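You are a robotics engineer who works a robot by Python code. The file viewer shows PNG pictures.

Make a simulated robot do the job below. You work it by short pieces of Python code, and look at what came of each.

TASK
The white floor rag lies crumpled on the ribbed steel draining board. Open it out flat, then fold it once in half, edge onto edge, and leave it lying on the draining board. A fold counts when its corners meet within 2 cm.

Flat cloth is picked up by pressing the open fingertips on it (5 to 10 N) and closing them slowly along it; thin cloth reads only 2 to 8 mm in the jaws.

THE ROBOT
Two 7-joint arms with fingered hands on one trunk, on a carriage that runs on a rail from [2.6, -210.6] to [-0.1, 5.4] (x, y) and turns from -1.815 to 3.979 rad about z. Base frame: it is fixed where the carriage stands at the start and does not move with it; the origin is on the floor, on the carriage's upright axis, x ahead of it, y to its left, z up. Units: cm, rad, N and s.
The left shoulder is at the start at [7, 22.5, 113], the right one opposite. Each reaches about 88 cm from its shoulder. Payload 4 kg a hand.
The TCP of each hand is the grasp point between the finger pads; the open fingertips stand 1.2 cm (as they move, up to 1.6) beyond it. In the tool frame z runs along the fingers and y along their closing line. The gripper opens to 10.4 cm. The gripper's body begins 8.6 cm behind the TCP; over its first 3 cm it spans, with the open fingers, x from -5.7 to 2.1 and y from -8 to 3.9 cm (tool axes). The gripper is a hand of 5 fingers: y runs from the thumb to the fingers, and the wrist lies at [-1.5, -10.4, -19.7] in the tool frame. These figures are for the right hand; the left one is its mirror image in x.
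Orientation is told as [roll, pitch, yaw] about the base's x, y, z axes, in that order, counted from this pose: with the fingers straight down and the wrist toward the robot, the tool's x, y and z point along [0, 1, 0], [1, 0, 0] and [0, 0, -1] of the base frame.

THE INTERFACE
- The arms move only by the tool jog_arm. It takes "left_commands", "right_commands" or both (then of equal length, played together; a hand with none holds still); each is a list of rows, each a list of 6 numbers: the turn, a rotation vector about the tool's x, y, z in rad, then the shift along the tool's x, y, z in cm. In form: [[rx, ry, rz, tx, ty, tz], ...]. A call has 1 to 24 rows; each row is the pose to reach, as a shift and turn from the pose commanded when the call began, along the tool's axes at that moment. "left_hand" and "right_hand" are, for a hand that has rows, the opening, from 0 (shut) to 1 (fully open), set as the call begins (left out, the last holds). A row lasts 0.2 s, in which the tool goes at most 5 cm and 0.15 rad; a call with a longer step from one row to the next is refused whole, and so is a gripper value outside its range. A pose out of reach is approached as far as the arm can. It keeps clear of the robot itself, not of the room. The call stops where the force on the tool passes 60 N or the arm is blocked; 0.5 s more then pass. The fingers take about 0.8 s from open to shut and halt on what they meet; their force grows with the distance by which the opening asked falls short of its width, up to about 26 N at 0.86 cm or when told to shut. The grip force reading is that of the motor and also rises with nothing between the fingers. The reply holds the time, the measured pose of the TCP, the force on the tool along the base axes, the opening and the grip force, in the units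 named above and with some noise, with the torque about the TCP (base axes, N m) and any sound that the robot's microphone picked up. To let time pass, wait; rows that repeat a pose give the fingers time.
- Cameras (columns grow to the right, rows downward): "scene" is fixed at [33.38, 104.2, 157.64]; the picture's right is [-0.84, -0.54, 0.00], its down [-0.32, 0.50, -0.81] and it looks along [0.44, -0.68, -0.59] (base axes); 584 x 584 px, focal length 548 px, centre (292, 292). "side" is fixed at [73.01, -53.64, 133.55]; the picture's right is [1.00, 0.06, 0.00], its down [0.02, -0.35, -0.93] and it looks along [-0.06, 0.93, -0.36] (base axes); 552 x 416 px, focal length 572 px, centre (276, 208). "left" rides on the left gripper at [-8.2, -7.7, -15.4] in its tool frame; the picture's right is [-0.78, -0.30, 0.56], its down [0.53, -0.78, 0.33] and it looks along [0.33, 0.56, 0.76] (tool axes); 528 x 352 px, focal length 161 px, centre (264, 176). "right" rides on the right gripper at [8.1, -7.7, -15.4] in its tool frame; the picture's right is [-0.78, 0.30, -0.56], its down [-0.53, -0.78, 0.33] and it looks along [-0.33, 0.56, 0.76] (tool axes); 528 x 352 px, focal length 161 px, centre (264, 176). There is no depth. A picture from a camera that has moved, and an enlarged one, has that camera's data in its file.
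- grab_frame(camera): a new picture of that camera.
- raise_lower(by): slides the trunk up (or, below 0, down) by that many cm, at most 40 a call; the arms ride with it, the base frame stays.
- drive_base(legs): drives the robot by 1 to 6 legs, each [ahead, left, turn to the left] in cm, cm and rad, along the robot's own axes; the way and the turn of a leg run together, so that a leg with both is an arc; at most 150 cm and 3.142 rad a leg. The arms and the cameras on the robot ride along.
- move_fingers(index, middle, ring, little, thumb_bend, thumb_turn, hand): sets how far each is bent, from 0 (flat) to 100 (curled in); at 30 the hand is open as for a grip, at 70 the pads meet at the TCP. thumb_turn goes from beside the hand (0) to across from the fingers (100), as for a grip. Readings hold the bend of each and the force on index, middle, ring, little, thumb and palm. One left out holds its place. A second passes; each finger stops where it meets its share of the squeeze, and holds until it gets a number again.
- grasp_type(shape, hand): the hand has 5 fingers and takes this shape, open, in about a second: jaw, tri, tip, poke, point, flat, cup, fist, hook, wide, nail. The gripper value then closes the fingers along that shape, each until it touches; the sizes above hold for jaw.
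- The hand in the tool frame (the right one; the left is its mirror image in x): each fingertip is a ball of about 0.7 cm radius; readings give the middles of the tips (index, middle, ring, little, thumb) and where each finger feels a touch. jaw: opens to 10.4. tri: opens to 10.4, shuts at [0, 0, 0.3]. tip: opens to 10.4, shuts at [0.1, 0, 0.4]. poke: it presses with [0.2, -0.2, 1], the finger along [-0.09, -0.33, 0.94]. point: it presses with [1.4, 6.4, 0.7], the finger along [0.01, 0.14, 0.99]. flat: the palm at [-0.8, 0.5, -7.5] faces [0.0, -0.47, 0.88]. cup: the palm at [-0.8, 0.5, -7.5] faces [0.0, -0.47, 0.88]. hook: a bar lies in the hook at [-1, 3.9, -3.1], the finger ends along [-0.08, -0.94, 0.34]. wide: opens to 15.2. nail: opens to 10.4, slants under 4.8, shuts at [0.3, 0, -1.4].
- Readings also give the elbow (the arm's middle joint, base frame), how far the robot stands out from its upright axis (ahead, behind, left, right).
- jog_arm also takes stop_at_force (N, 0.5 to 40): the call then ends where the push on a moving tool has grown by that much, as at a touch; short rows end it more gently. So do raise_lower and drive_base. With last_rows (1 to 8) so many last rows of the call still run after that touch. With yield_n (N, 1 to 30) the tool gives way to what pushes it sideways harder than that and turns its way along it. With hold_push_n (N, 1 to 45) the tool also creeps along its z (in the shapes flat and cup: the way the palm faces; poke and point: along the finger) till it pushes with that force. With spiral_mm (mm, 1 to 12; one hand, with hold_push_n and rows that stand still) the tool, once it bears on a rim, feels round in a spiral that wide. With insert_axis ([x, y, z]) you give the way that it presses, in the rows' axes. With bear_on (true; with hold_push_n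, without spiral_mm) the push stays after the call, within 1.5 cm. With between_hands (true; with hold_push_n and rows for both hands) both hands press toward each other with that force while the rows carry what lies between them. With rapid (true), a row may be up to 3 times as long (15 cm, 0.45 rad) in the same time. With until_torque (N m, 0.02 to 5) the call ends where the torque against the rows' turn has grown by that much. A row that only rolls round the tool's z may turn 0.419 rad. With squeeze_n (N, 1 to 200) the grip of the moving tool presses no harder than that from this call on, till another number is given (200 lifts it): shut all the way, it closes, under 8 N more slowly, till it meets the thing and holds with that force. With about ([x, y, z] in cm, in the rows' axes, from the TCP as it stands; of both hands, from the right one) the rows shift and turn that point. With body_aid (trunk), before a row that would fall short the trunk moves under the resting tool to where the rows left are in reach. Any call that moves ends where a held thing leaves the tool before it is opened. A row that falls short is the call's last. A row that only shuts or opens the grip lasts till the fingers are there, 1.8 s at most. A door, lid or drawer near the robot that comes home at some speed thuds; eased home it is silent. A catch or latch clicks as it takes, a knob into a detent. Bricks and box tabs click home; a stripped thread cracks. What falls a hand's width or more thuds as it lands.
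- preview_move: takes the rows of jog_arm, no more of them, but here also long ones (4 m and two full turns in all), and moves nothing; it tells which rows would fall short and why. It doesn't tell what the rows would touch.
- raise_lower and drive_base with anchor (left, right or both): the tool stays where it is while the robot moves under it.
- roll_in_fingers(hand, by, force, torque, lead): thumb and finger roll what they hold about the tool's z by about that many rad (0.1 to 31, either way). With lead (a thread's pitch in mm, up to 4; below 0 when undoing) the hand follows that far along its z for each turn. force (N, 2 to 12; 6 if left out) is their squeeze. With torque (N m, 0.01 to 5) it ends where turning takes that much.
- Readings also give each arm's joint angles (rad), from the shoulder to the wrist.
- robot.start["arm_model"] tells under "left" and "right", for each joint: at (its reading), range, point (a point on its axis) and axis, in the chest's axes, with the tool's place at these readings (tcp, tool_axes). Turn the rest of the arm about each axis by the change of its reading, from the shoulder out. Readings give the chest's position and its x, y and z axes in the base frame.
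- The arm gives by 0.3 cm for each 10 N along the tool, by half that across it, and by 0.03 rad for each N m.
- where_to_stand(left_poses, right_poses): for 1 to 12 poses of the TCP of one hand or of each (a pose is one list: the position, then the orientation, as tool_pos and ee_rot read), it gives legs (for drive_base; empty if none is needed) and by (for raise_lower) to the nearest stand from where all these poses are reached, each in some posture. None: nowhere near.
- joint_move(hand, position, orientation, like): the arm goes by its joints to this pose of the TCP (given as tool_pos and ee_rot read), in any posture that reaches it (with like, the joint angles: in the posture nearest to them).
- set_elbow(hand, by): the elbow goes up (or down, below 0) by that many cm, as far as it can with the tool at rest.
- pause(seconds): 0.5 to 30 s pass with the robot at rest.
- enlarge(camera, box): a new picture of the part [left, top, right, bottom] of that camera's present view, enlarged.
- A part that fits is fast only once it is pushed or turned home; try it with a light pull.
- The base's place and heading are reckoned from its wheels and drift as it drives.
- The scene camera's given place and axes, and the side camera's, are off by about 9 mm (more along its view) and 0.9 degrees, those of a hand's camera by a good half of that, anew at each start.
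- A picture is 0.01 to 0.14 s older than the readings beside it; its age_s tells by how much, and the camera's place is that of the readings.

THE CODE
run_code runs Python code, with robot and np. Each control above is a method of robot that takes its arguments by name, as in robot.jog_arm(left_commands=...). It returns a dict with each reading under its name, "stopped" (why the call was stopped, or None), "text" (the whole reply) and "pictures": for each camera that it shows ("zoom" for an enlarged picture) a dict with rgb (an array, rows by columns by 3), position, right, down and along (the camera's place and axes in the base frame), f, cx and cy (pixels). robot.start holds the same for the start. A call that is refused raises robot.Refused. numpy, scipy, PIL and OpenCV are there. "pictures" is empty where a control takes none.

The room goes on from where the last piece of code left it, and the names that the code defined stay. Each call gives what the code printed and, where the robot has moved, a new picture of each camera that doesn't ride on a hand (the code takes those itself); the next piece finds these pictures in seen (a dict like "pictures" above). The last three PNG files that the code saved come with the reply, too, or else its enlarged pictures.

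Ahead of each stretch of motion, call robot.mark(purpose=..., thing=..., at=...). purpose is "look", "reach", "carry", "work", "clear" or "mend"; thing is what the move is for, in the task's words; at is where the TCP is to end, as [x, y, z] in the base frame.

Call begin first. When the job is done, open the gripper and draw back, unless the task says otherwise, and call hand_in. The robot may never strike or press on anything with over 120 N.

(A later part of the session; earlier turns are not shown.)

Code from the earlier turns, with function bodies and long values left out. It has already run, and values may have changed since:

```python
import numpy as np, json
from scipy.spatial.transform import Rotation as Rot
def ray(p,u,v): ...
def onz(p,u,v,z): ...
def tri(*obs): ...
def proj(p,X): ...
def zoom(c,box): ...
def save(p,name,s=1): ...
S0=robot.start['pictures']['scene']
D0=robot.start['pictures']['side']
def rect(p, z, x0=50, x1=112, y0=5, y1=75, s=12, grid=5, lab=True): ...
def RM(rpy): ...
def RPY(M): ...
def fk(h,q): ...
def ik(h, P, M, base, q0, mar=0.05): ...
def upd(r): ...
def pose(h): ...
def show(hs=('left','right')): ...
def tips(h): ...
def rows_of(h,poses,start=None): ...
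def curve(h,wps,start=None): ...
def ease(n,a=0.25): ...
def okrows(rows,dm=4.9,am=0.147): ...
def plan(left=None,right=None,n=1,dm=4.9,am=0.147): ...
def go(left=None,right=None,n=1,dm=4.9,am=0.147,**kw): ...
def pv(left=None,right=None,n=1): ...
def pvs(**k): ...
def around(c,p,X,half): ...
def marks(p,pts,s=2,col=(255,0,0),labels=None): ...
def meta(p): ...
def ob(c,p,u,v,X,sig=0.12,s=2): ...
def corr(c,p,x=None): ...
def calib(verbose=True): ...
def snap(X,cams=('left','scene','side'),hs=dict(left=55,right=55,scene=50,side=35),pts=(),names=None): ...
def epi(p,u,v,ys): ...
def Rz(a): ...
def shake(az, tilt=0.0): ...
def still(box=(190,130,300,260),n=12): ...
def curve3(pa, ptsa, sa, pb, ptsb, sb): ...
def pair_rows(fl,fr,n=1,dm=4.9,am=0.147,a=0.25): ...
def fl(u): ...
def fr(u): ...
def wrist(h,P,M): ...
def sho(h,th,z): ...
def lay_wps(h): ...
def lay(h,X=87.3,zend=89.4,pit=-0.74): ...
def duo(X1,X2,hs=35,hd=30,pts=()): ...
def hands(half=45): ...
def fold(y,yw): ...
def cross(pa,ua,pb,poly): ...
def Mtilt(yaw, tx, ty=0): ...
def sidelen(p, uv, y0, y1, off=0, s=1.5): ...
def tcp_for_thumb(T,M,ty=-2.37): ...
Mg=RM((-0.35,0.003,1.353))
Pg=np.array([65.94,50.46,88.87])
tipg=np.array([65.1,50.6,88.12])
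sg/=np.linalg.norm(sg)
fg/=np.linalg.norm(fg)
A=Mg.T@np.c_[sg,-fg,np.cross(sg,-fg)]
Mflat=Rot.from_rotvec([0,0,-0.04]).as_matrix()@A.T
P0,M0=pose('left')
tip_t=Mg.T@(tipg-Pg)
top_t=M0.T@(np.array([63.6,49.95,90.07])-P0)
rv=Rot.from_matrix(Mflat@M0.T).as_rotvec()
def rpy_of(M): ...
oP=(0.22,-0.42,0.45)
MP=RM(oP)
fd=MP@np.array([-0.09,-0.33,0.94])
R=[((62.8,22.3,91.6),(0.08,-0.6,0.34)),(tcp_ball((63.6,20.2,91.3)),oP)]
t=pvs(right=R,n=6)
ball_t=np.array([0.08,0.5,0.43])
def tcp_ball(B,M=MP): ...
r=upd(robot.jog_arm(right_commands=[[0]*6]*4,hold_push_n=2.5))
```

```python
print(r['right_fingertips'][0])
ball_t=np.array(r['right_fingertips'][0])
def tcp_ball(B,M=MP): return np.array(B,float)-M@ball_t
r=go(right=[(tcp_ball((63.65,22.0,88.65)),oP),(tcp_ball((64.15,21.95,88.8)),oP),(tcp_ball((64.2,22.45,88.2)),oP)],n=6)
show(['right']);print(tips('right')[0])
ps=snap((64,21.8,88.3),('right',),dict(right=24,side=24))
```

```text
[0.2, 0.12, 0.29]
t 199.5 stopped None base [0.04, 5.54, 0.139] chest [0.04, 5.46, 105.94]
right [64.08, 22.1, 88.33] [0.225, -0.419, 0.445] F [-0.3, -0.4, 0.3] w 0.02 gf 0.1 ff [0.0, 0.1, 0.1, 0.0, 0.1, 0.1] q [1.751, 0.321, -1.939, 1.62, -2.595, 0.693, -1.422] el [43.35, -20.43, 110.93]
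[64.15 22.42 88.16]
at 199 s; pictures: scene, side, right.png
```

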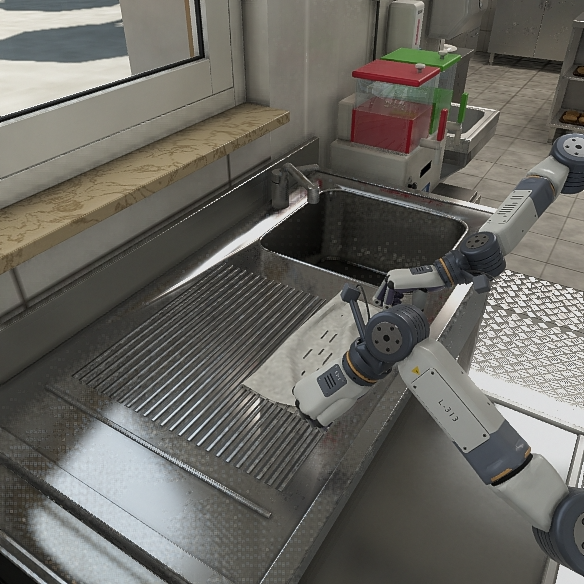

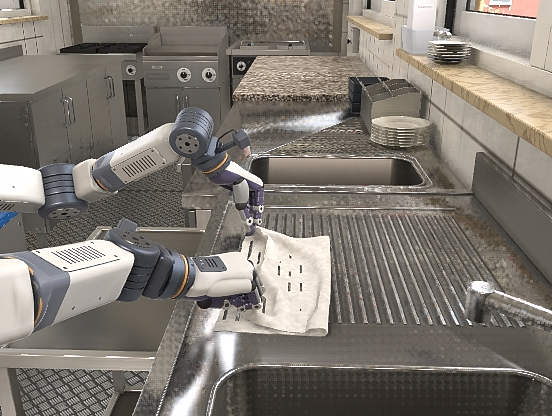

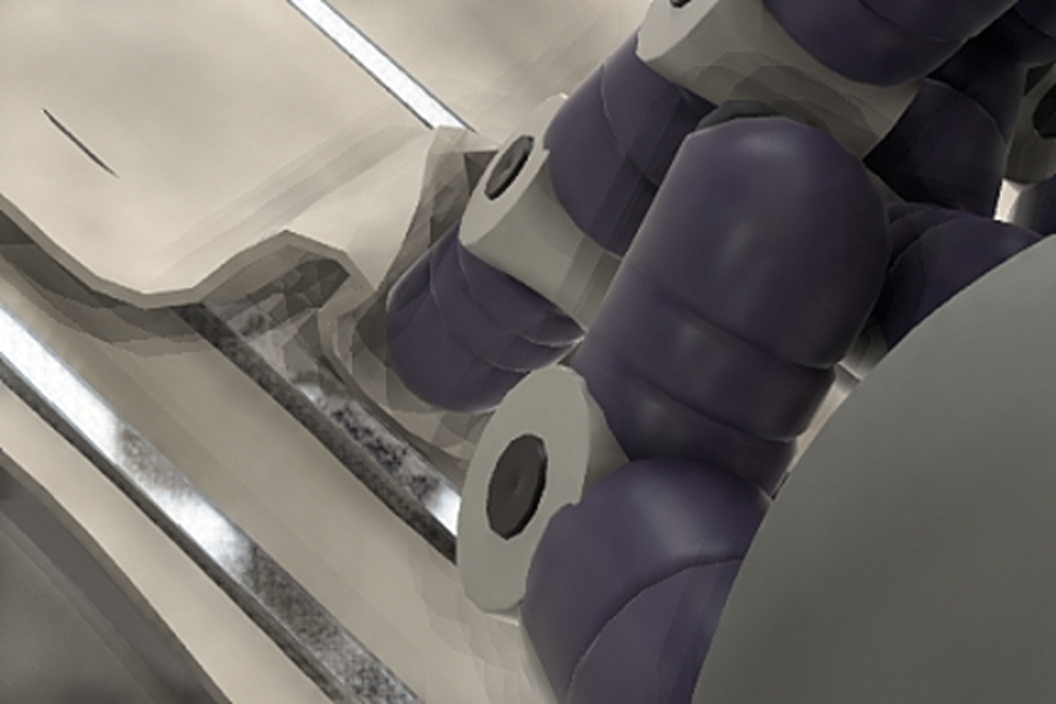

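```python
def stroke(h,d,n,f,still=0,**kw):
    P0,M0=pose(h)
    rows=[[0.0]*6]*still+[[0,0,0]+[float(v) for v in M0.T@(np.array(d,float)*u)] for u in ease(n)]
    return upd(robot.jog_arm(**{h+'_commands':rows},hold_push_n=f,**kw))
robot.mark(purpose='work',thing='white floor rag',at=[61.2,19.3,88.0])
r=stroke('right',(-0.9,-0.95,0),4,2.5,still=6)
show(['right']);print(tips('right')[0])
ps=snap((63.5,21.5,88.3),('right',),dict(right=40,side=24))
z=corr('side',around('side',corr('side',D0),(68,20,88),48));save(z,'side.png',2)
```

```text
t 202.0 stopped None base [0.04, 5.54, 0.139] chest [0.01, 5.46, 105.94]
right [63.27, 21.12, 87.96] [0.227, -0.422, 0.444] F [1.1, 0.2, 2.2] w 0.02 gf 0.0 ff [0.0, 0.0, 0.0, 0.0, 0.0, 0.0] q [1.74, 0.353, -1.936, 1.67, -2.63, 0.717, -1.405] el [43.34, -21.25, 110.42]
[63.24 21.52 87.74]
at 202 s; pictures: scene, side, right.png, side.png
```

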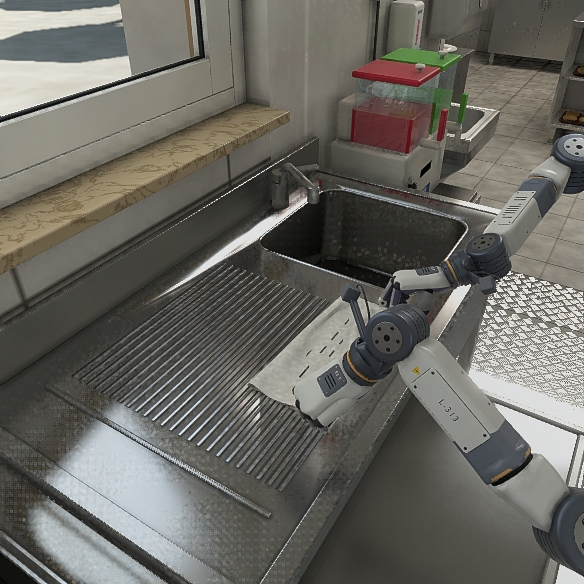

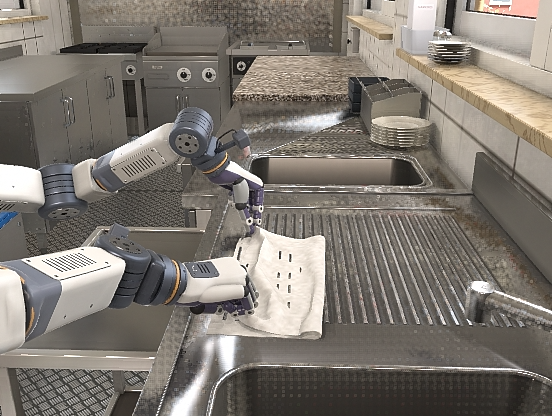

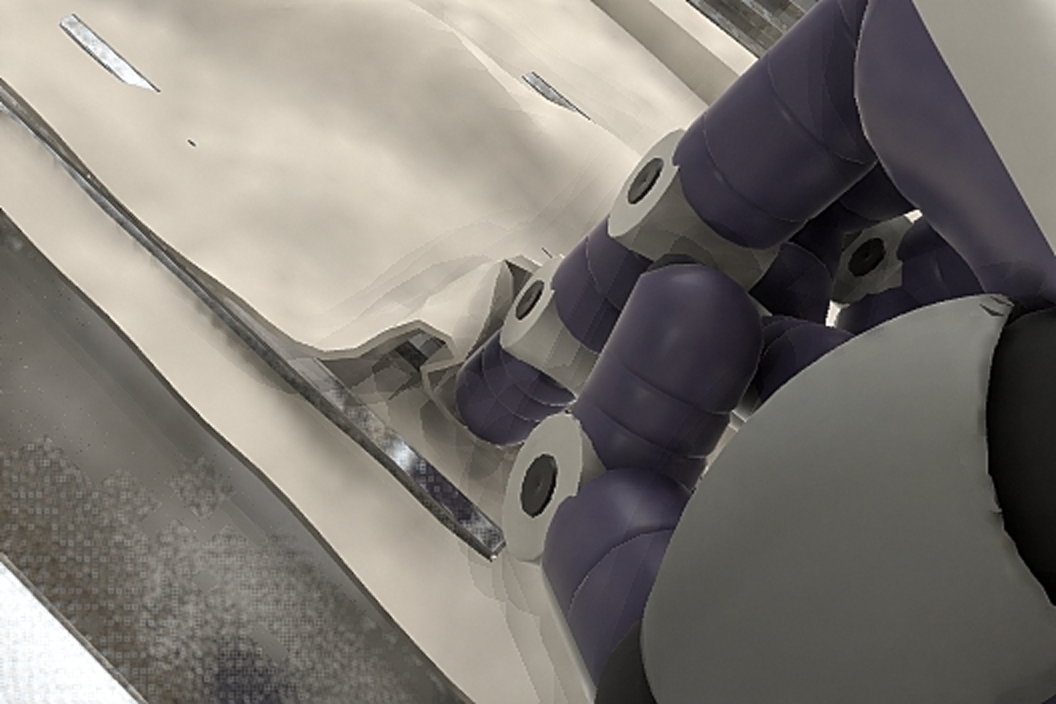

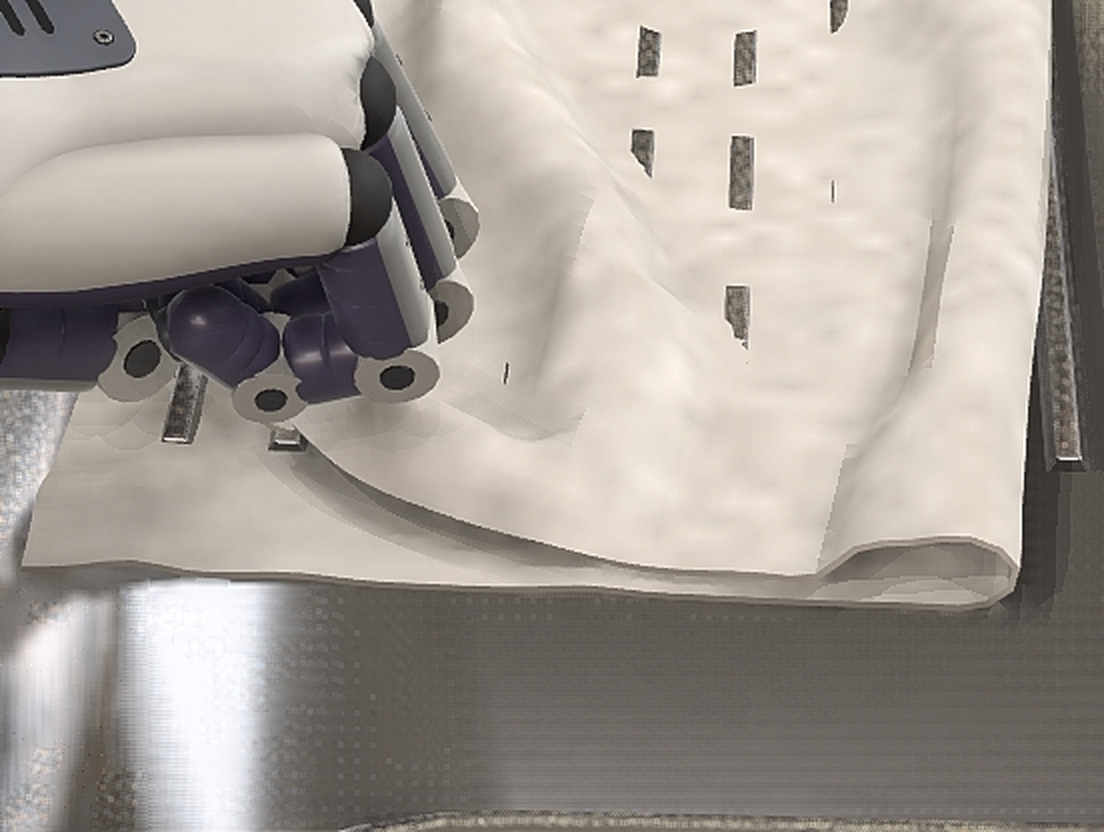

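```python
print('free R',onz(z,23/2,566/2,87.3),'nose R',onz(z,1019/2,575/2,87.8))
ps=snap((62.5,49.5,88.3),('left','side'),dict(left=50,side=20))
```

```text
free R [59.55 16.18 87.3 ] nose R [75.77 16.04 87.8 ]
at 202 s; pictures: left.png, side.png
```

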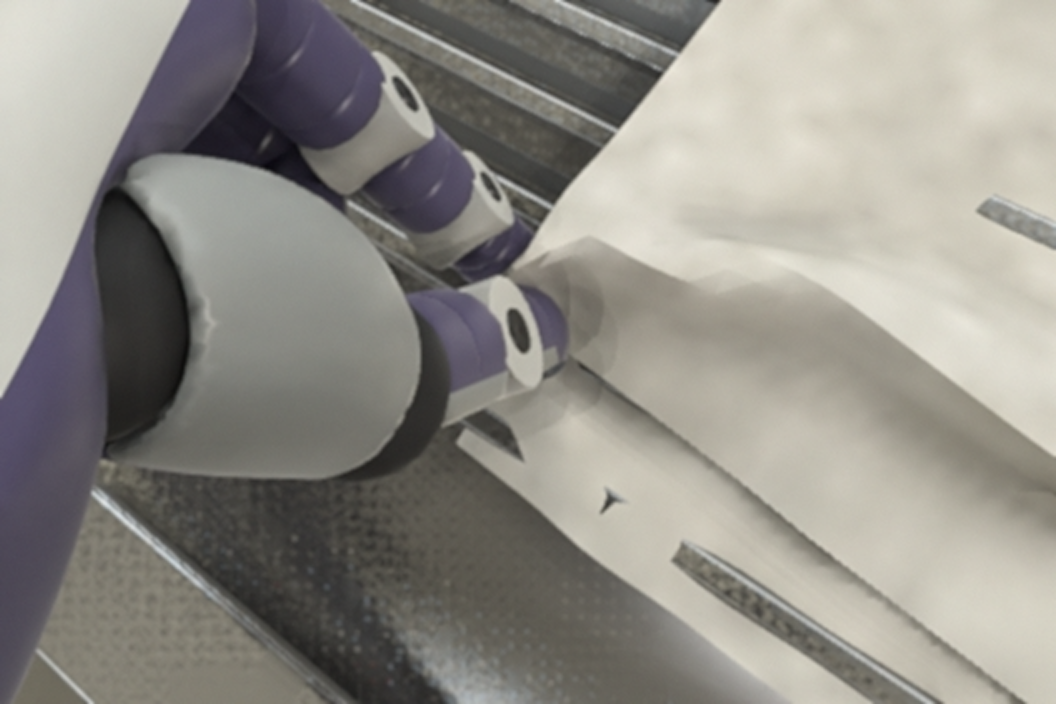

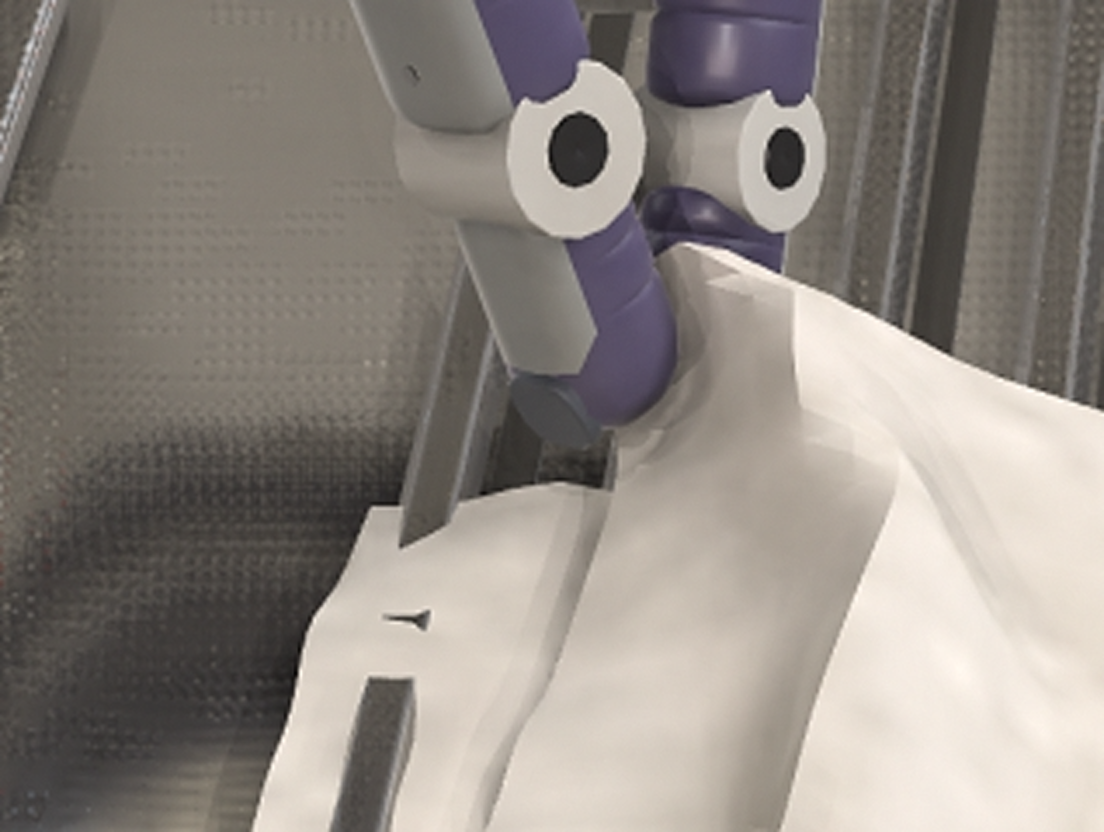

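```python
cL=tri((ps['side'],370/2,506/2),(ps['left'],458/2,443/2));print(cL)
cL=cL[0]
M=RM((-0.19,0.62,0.88))
P=np.array([cL[0]+1.0,cL[1]-0.1,89.15])
print(P,'tip',P+M@tip_t,'top',P+M@top_t,'index',P+M@[-0.23,0.55,0.52])
t=pvs(left=[(P,M)],n=7);print(t)
if 'every row' in t[1]:
    robot.mark(purpose='work',thing='white floor rag',at=[float(v) for v in P])
    r=go(left=[(P,M)],n=7)
    show()
    ps=snap((62,48,88.3),('left','side'),dict(left=60,side=26))
    z2=corr('scene',around('scene',corr('scene',S0),(69,50,88),48));save(z2,'scene.png',2)
```

```text
(array([60.51, 50.05, 87.27]), [0.02, 0.02])
[61.51 49.95 89.15] tip [60.52 50.26 88.68] top [62.1  49.7  89.82] index [61.87 49.88 88.45]
(7, 'every row is in reach')
t 204.1 stopped None base [0.04, 5.54, 0.139] chest [-0.01, 5.45, 105.95]
left [61.34, 49.79, 89.21] [-0.193, 0.614, 0.877] F [0.2, -0.3, 1.0] w 0.01 gf 5.7 ff [0.0, 0.1, 0.0, 0.0, 0.1, 0.0] q [1.288, 0.583, -0.609, 0.885, 0.913, -1.841, 0.902] el [29.36, 50.25, 99.29]
right [63.22, 21.12, 87.94] [0.225, -0.422, 0.444] F [-0.3, -0.5, 3.1] w 0.02 gf 0.0 ff [0.0, 0.1, 0.0, 0.1, 0.0, 0.0] q [1.738, 0.353, -1.936, 1.672, -2.632, 0.717, -1.403] el [43.34, -21.25, 110.42]
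at 204 s; pictures: scene, side, left.png, side.png, scene.png
```

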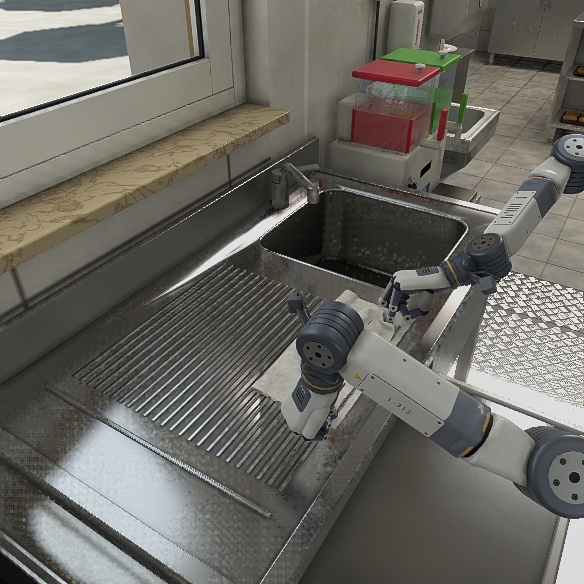

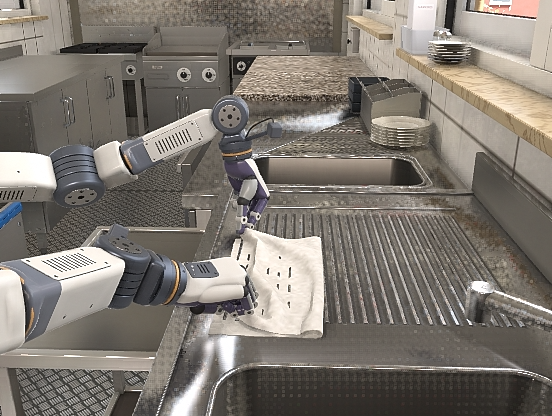

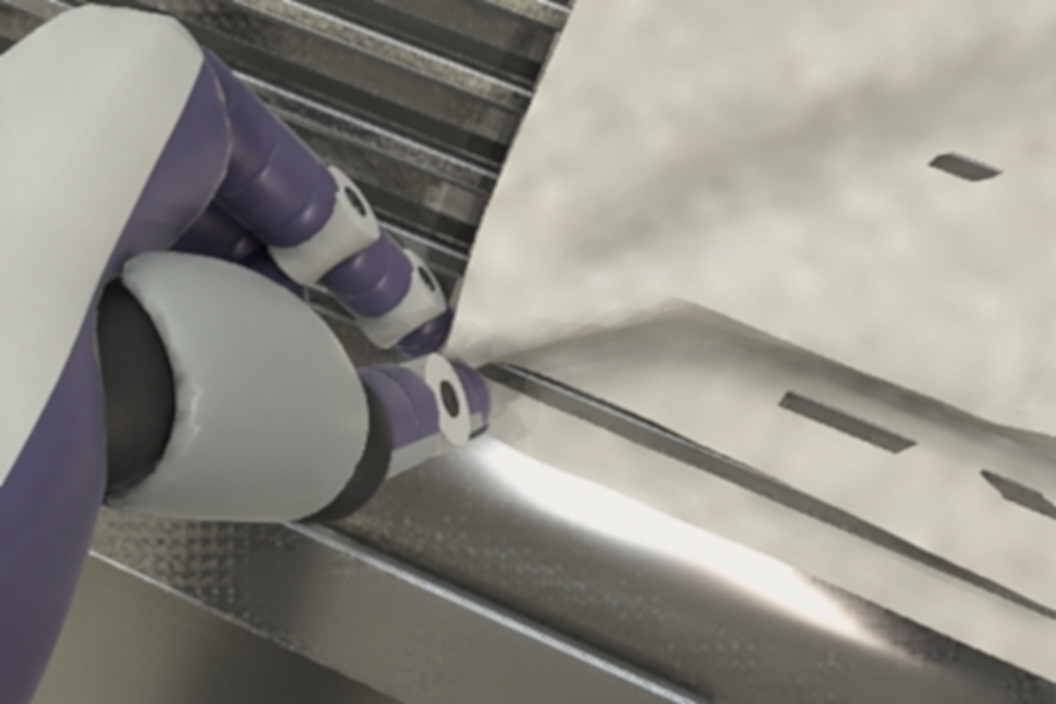

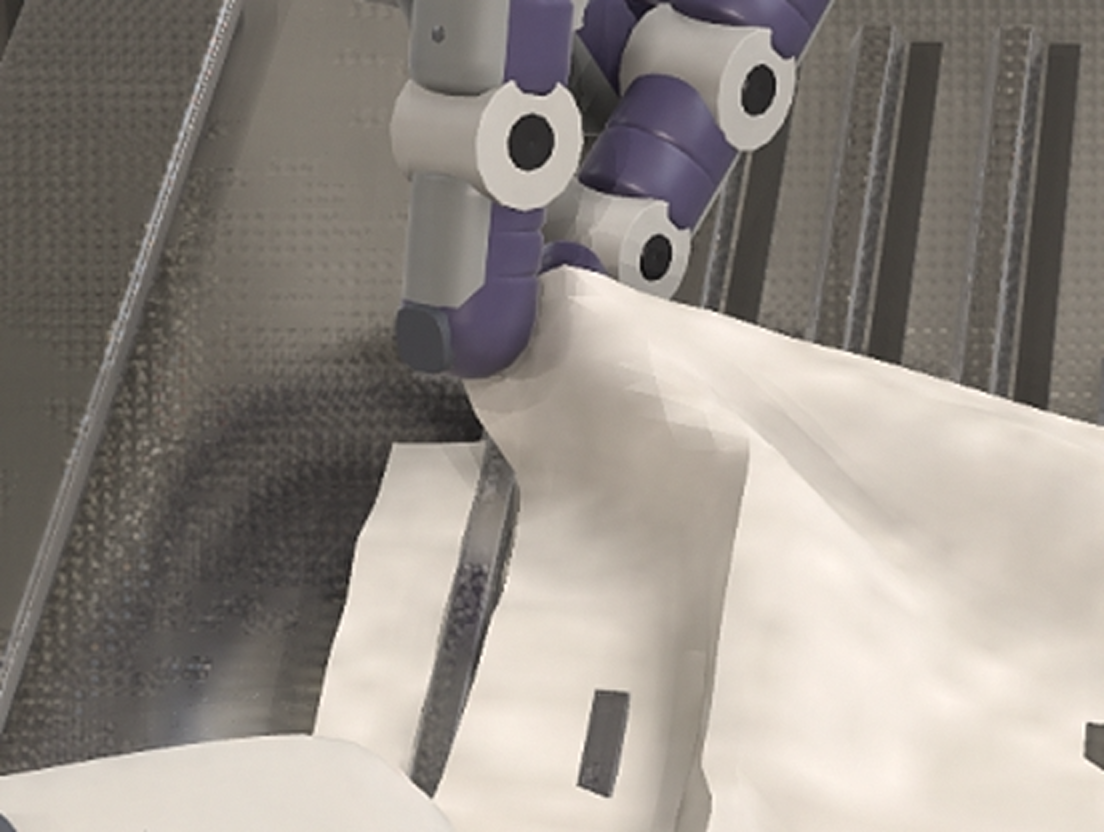

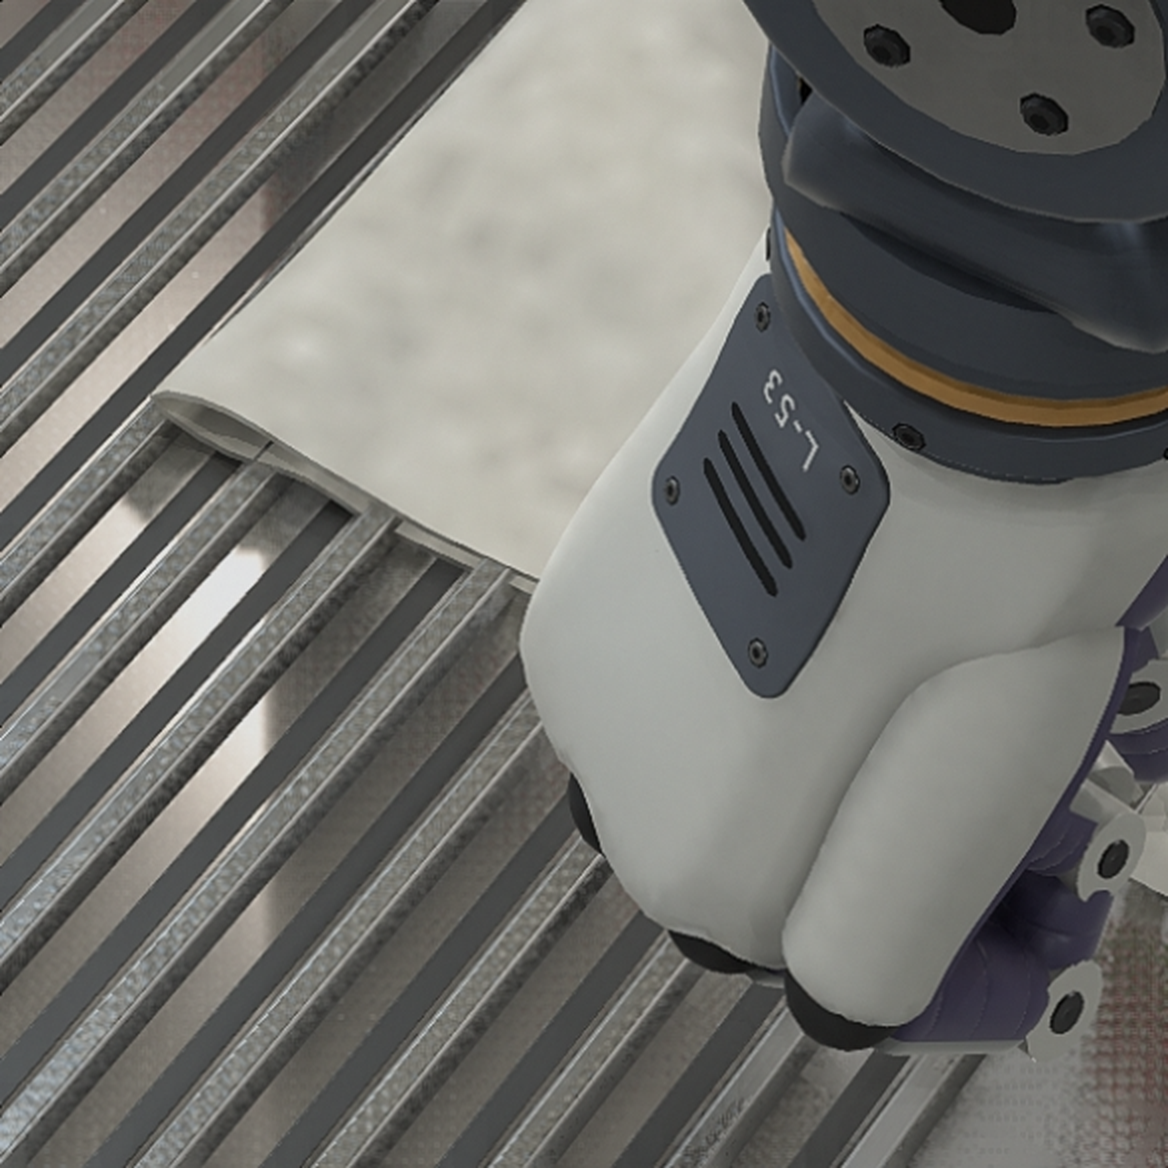

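```python
print('free L',onz(ps['side'],393/2,445/2,87.27),'nose L',onz(z2,152/2,398/2,87.9))
P0,M0=pose('left')
rows=rows_of('left',[(P0+np.array(d),M0) for d in [(0,0.0,0.1),(-0.1,0.25,0.35),(-0.45,1.1,0.8),(-0.8,2.1,1.6),(-0.9,2.8,3.0),(-0.7,3.0,4.6),(-0.5,3.0,5.5)]])
robot.mark(purpose='clear',thing='white floor rag',at=[float(v) for v in P0+[-0.5,3,5.5]])
r=upd(robot.jog_arm(left_commands=rows,left_hand=0.2))
show()
ps=snap((62,48,88.3),('left','side'),dict(left=45,side=26))
z=corr('side',around('side',corr('side',D0),(67,33,88),62));save(z,'side2.png',2.4)
```

```text
free L [59.73 49.77 87.27] nose L [76.26 50.23 87.9 ]
t 206.1 stopped None base [0.04, 5.54, 0.139] chest [-0.0, 5.46, 105.95]
left [60.74, 52.9, 94.54] [-0.19, 0.621, 0.878] F [0.2, 0.0, 1.1] w 2.2 gf 0.1 ff [0.0, 0.0, 0.0, 0.1, 0.1, 0.1] q [1.442, 0.576, -0.62, 0.73, 0.885, -1.897, 0.799] el [30.12, 49.87, 103.79]
right [63.27, 21.13, 87.99] [0.227, -0.422, 0.444] F [1.4, 0.5, 4.7] w 0.02 gf 0.0 ff [0.0, 0.0, 0.0, 0.0, 0.0, 0.0] q [1.74, 0.353, -1.934, 1.67, -2.632, 0.717, -1.403] el [43.34, -21.25, 110.42]
at 206 s; pictures: scene, side, left.png, side.png, side2.png
```

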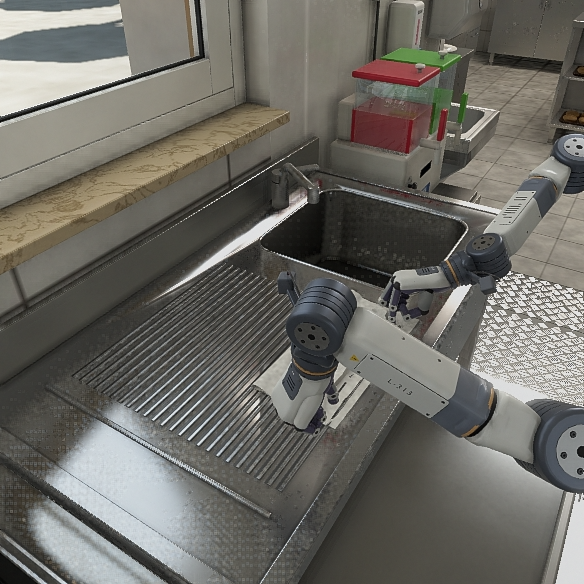

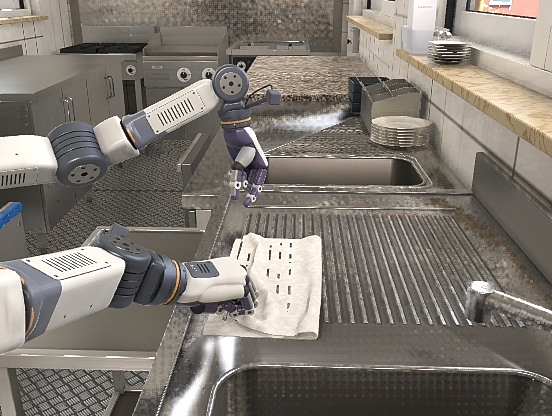

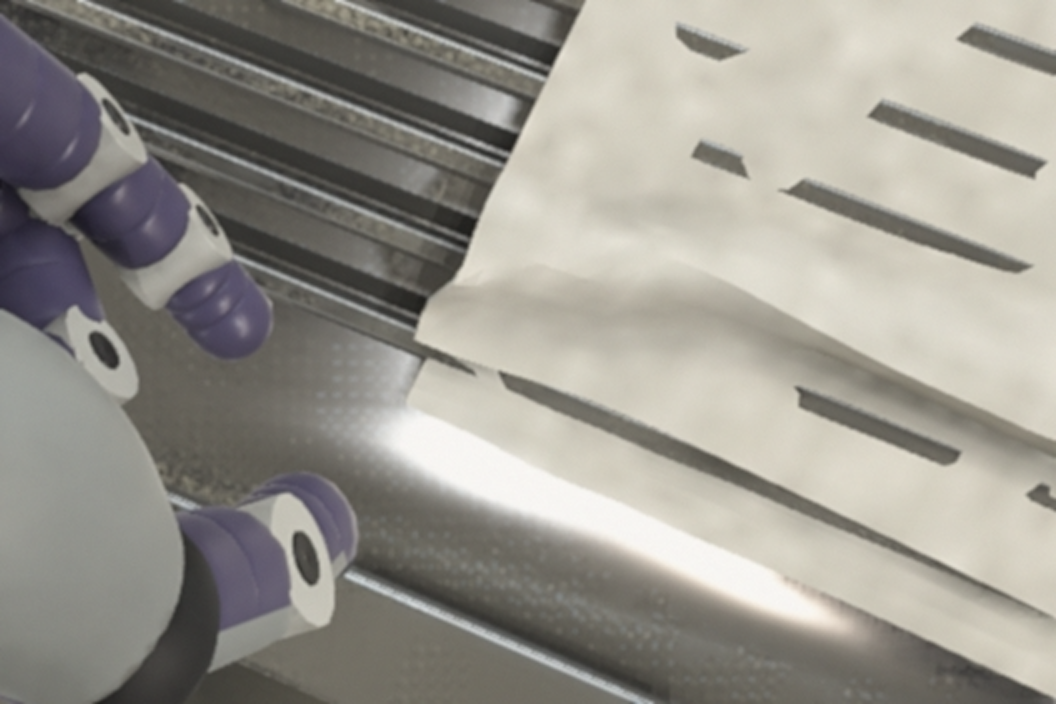

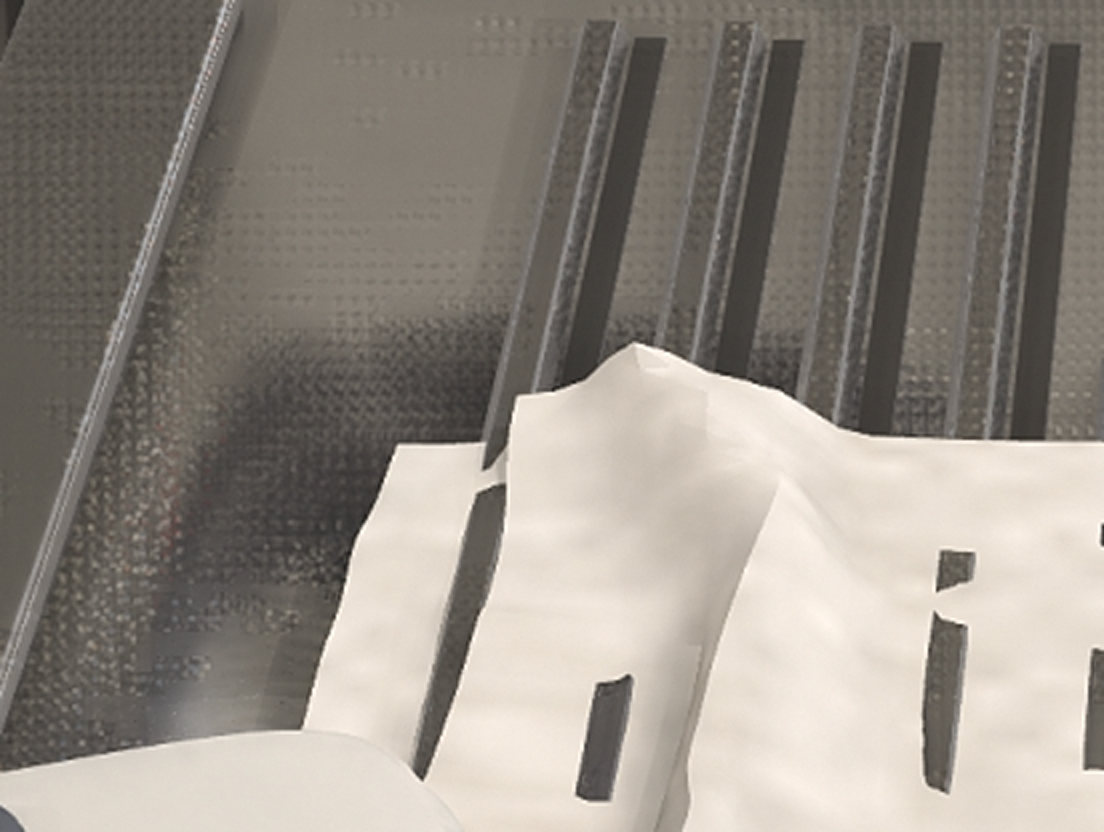

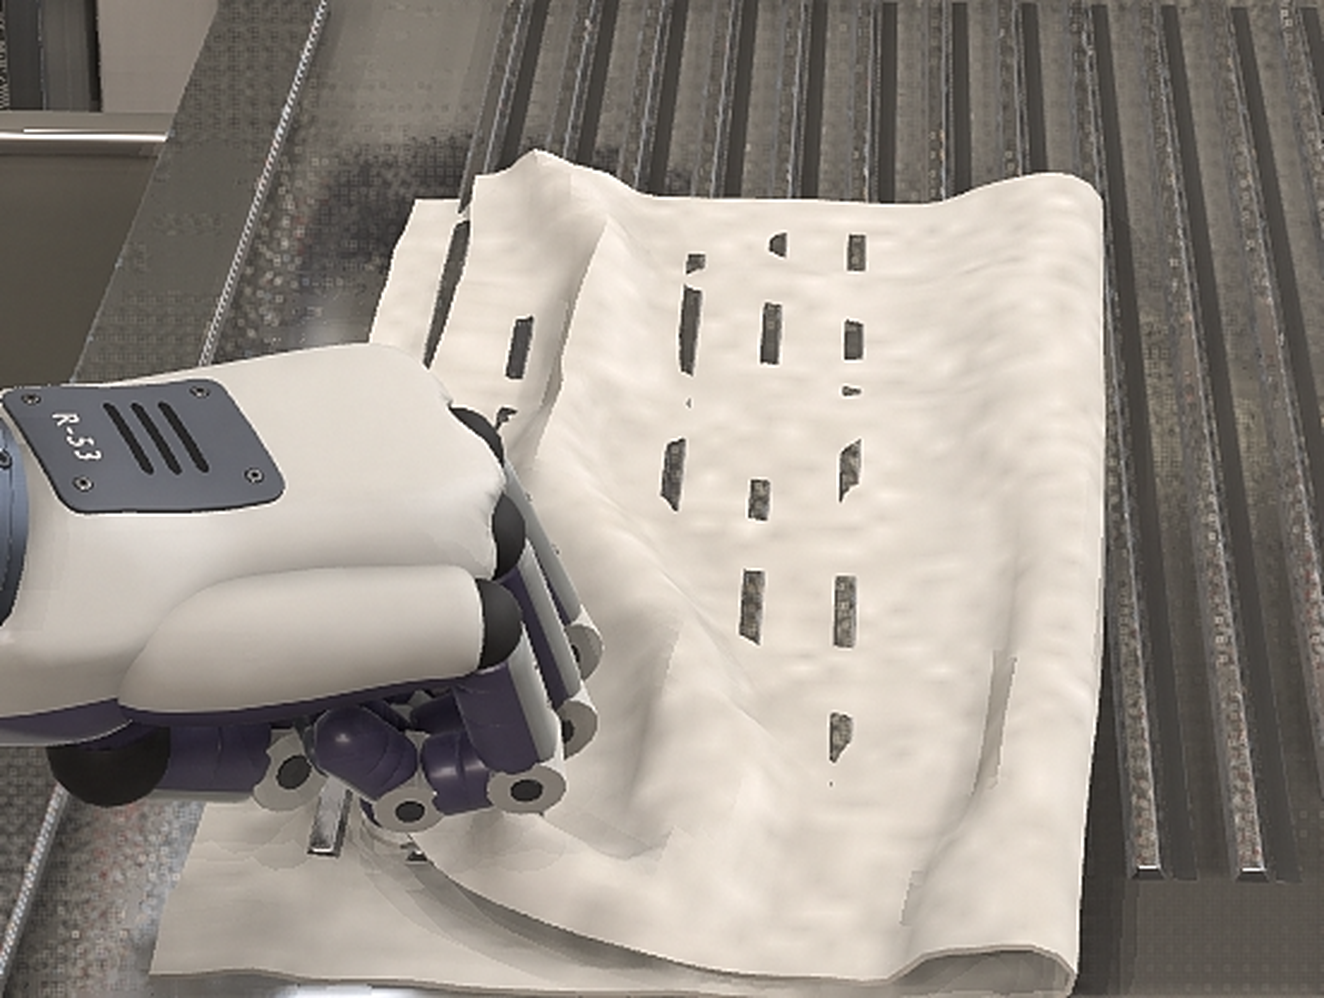

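```python
print('top L',tri((ps['side'],517/2,396/2),(ps['left'],416/2,339/2)),'bottom L',tri((ps['side'],397/2,445/2),(ps['left'],408/2,405/2)))
print([onz(z,u/2.4,v/2.4,87.45) for u,v in [(752,575),(752,640),(845,580),(845,645),(840,740),(675,470)]])
oH=(-0.28,0,-0.2);MH=RM(oH)
pin=np.array([69.7,30.8,88.35])
PH=pin-MH@np.array([0,0,0.42])
L=[((65,42,95),(-0.24,0.3,0.35)),(PH+[0,0.5,2.6],oH),(PH,oH)]
t=pvs(left=L,n=13);print(t,PH)
if 'every row' in t[1]:
    robot.mark(purpose='reach',thing='white floor rag',at=[float(v) for v in PH-[0,0,0.5]])
    r=go(left=L,n=13,left_hand=0.1)
    show();print(tips('left')[[0,4]])
    r=upd(robot.jog_arm(left_commands=[[0]*6]*5,hold_push_n=8,bear_on=True))
    show();print(tips('left')[[0,4]],tips('right')[0])
    hp=hands(70)
```

```text
top L (array([61.28, 50.18, 87.77]), [0.06, 0.06]) bottom L (array([59.83, 49.74, 87.27]), [0.05, 0.05])
[array([68.93, 30.84, 87.45]), array([69.06, 28.14, 87.45]), array([70.84, 30.73, 87.45]), array([70.92, 28.04, 87.45]), array([70.94, 24.36, 87.45]), array([67.05, 35.44, 87.45])]
(13, 'every row is in reach') [69.72 30.91 88.75]
t 209.1 stopped None base [0.04, 5.54, 0.139] chest [0.04, 5.44, 106.05]
left [69.81, 30.93, 88.8] [-0.278, 0.003, -0.197] F [0.3, -0.7, 0.0] w 0.91 gf 0.0 ff [0.0, 0.0, 0.1, 0.0, 0.0, 0.0] q [1.176, 0.394, -0.644, 1.1, 1.047, -1.34, 0.138] el [31.89, 44.65, 95.14]
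right [63.27, 21.12, 87.99] [0.225, -0.422, 0.444] F [-0.1, -0.5, 3.4] w 0.02 gf 0.2 ff [0.1, 0.1, 0.0, 0.0, 0.0, 0.0] q [1.737, 0.353, -1.936, 1.67, -2.635, 0.717, -1.403] el [43.56, -21.32, 110.67]
[[70.91 30.43 88.43]
 [68.51 31.08 88.56]]
t 210.7 stopped None base [0.04, 5.54, 0.139] chest [-0.16, 5.32, 105.99]
left [69.79, 30.68, 88.21] [-0.278, -0.003, -0.198] F [-0.3, 2.2, 7.1] w 1.29 gf 2.3 ff [0.0, 0.0, 0.0, 0.1, 0.0, 0.0] q [1.161, 0.394, -0.644, 1.108, 1.04, -1.326, 0.14] el [31.73, 44.38, 94.97]
right [63.27, 21.11, 88.07] [0.225, -0.422, 0.444] F [0.5, -0.2, 3.0] w 0.02 gf 0.1 ff [0.1, 0.1, 0.0, 0.0, 0.0, 0.0] q [1.735, 0.353, -1.936, 1.67, -2.635, 0.717, -1.401] el [43.56, -21.32, 110.67]
[[70.85 30.25 87.82]
 [68.49 30.89 88.02]] [62.47 21.16 87.91]
at 211 s; pictures: scene, side, hands.png
```

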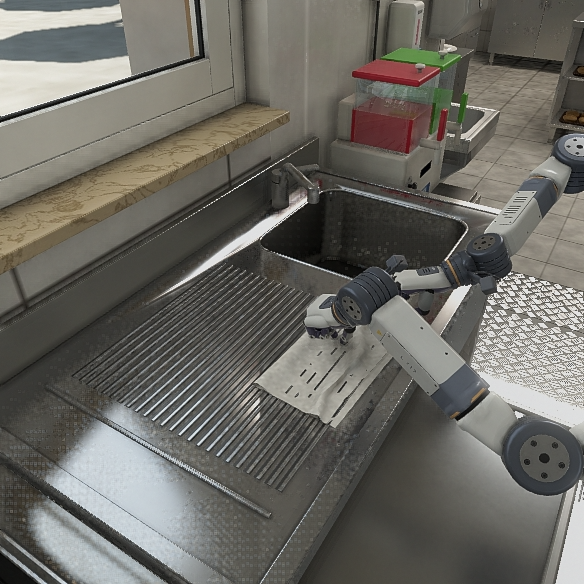

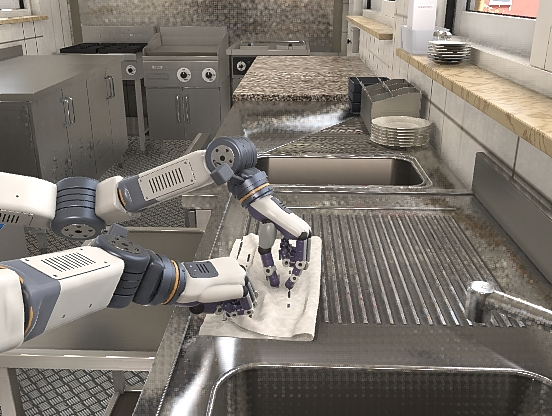

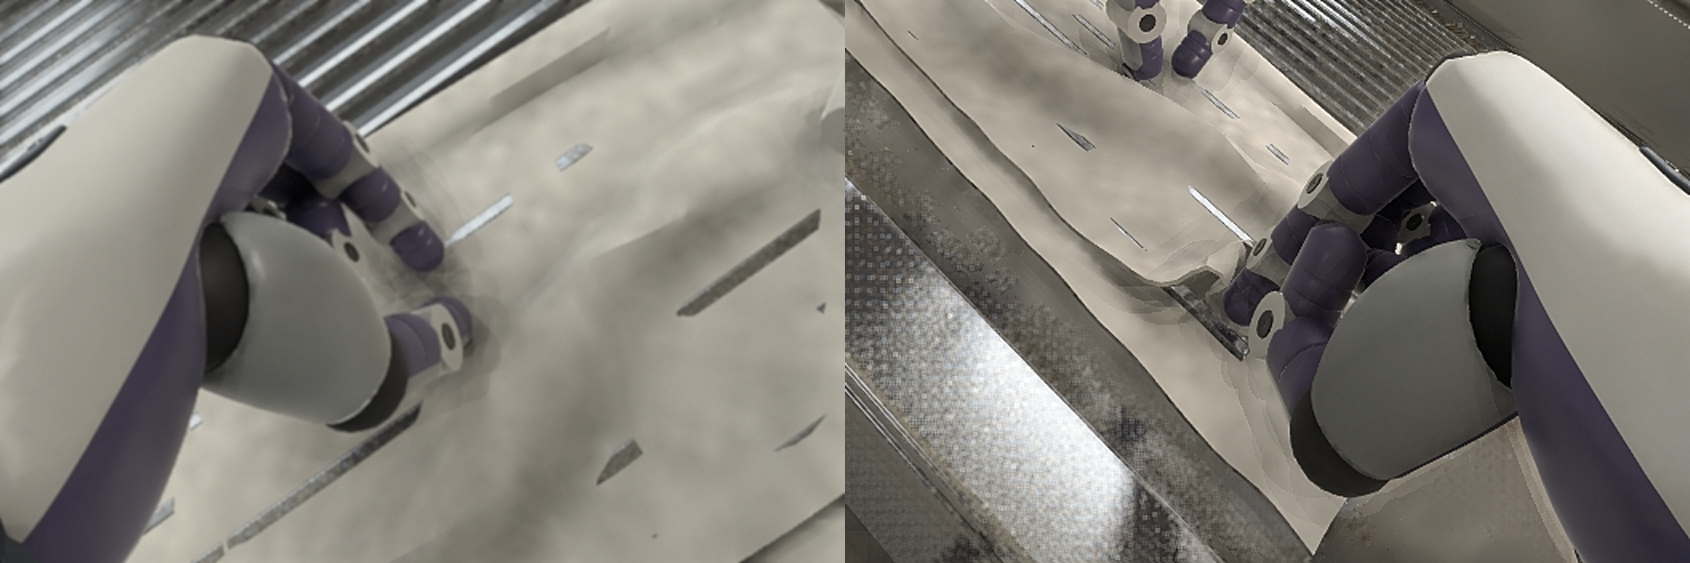

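```python
print(r['right_bend'],r['right_fingertips'][0])
za=corr('side',around('side',corr('side',D0),(66,19,88),48));save(za,'side0.png',2)
robot.mark(purpose='work',thing='white floor rag',at=[60.3,17.1,88.0])
r=stroke('right',(-1.7,-2.3,0),7,2.0)
show();print(tips('right')[0],r['right_bend'],r['right_fingertips'][0])
ps=snap((61,19,88.3),('right',),dict(right=45,side=24))
z=corr('side',around('side',corr('side',D0),(66,19,88),48));save(z,'side.png',2)
```

```text
[74.0, 93.0, 95.0, 96.0, 100.0, 100.0] [0.41, -0.7, -0.05]
t 212.6 stopped None base [0.04, 5.54, 0.139] chest [-0.15, 5.33, 105.99]
left [69.91, 30.54, 88.14] [-0.28, -0.006, -0.198] F [-0.6, -1.5, 7.6] w 0.88 gf 0.8 ff [0.3, 0.0, 0.0, 0.0, 0.0, 0.0] q [1.155, 0.393, -0.642, 1.112, 1.04, -1.323, 0.141] el [31.35, 44.48, 94.68]
right [61.4, 18.91, 87.96] [0.225, -0.422, 0.444] F [0.5, 0.8, 3.5] w 0.02 gf 0.0 ff [0.1, 0.0, 0.0, 0.0, 0.0, 0.0] q [1.738, 0.428, -1.932, 1.782, -2.674, 0.756, -1.384] el [42.94, -23.84, 110.67]
[60.68 19.04 87.8 ] [74.0, 93.0, 95.0, 96.0, 100.0, 100.0] [0.44, -0.61, 0.0]
at 213 s; pictures: scene, side, side0.png, right.png, side.png
```

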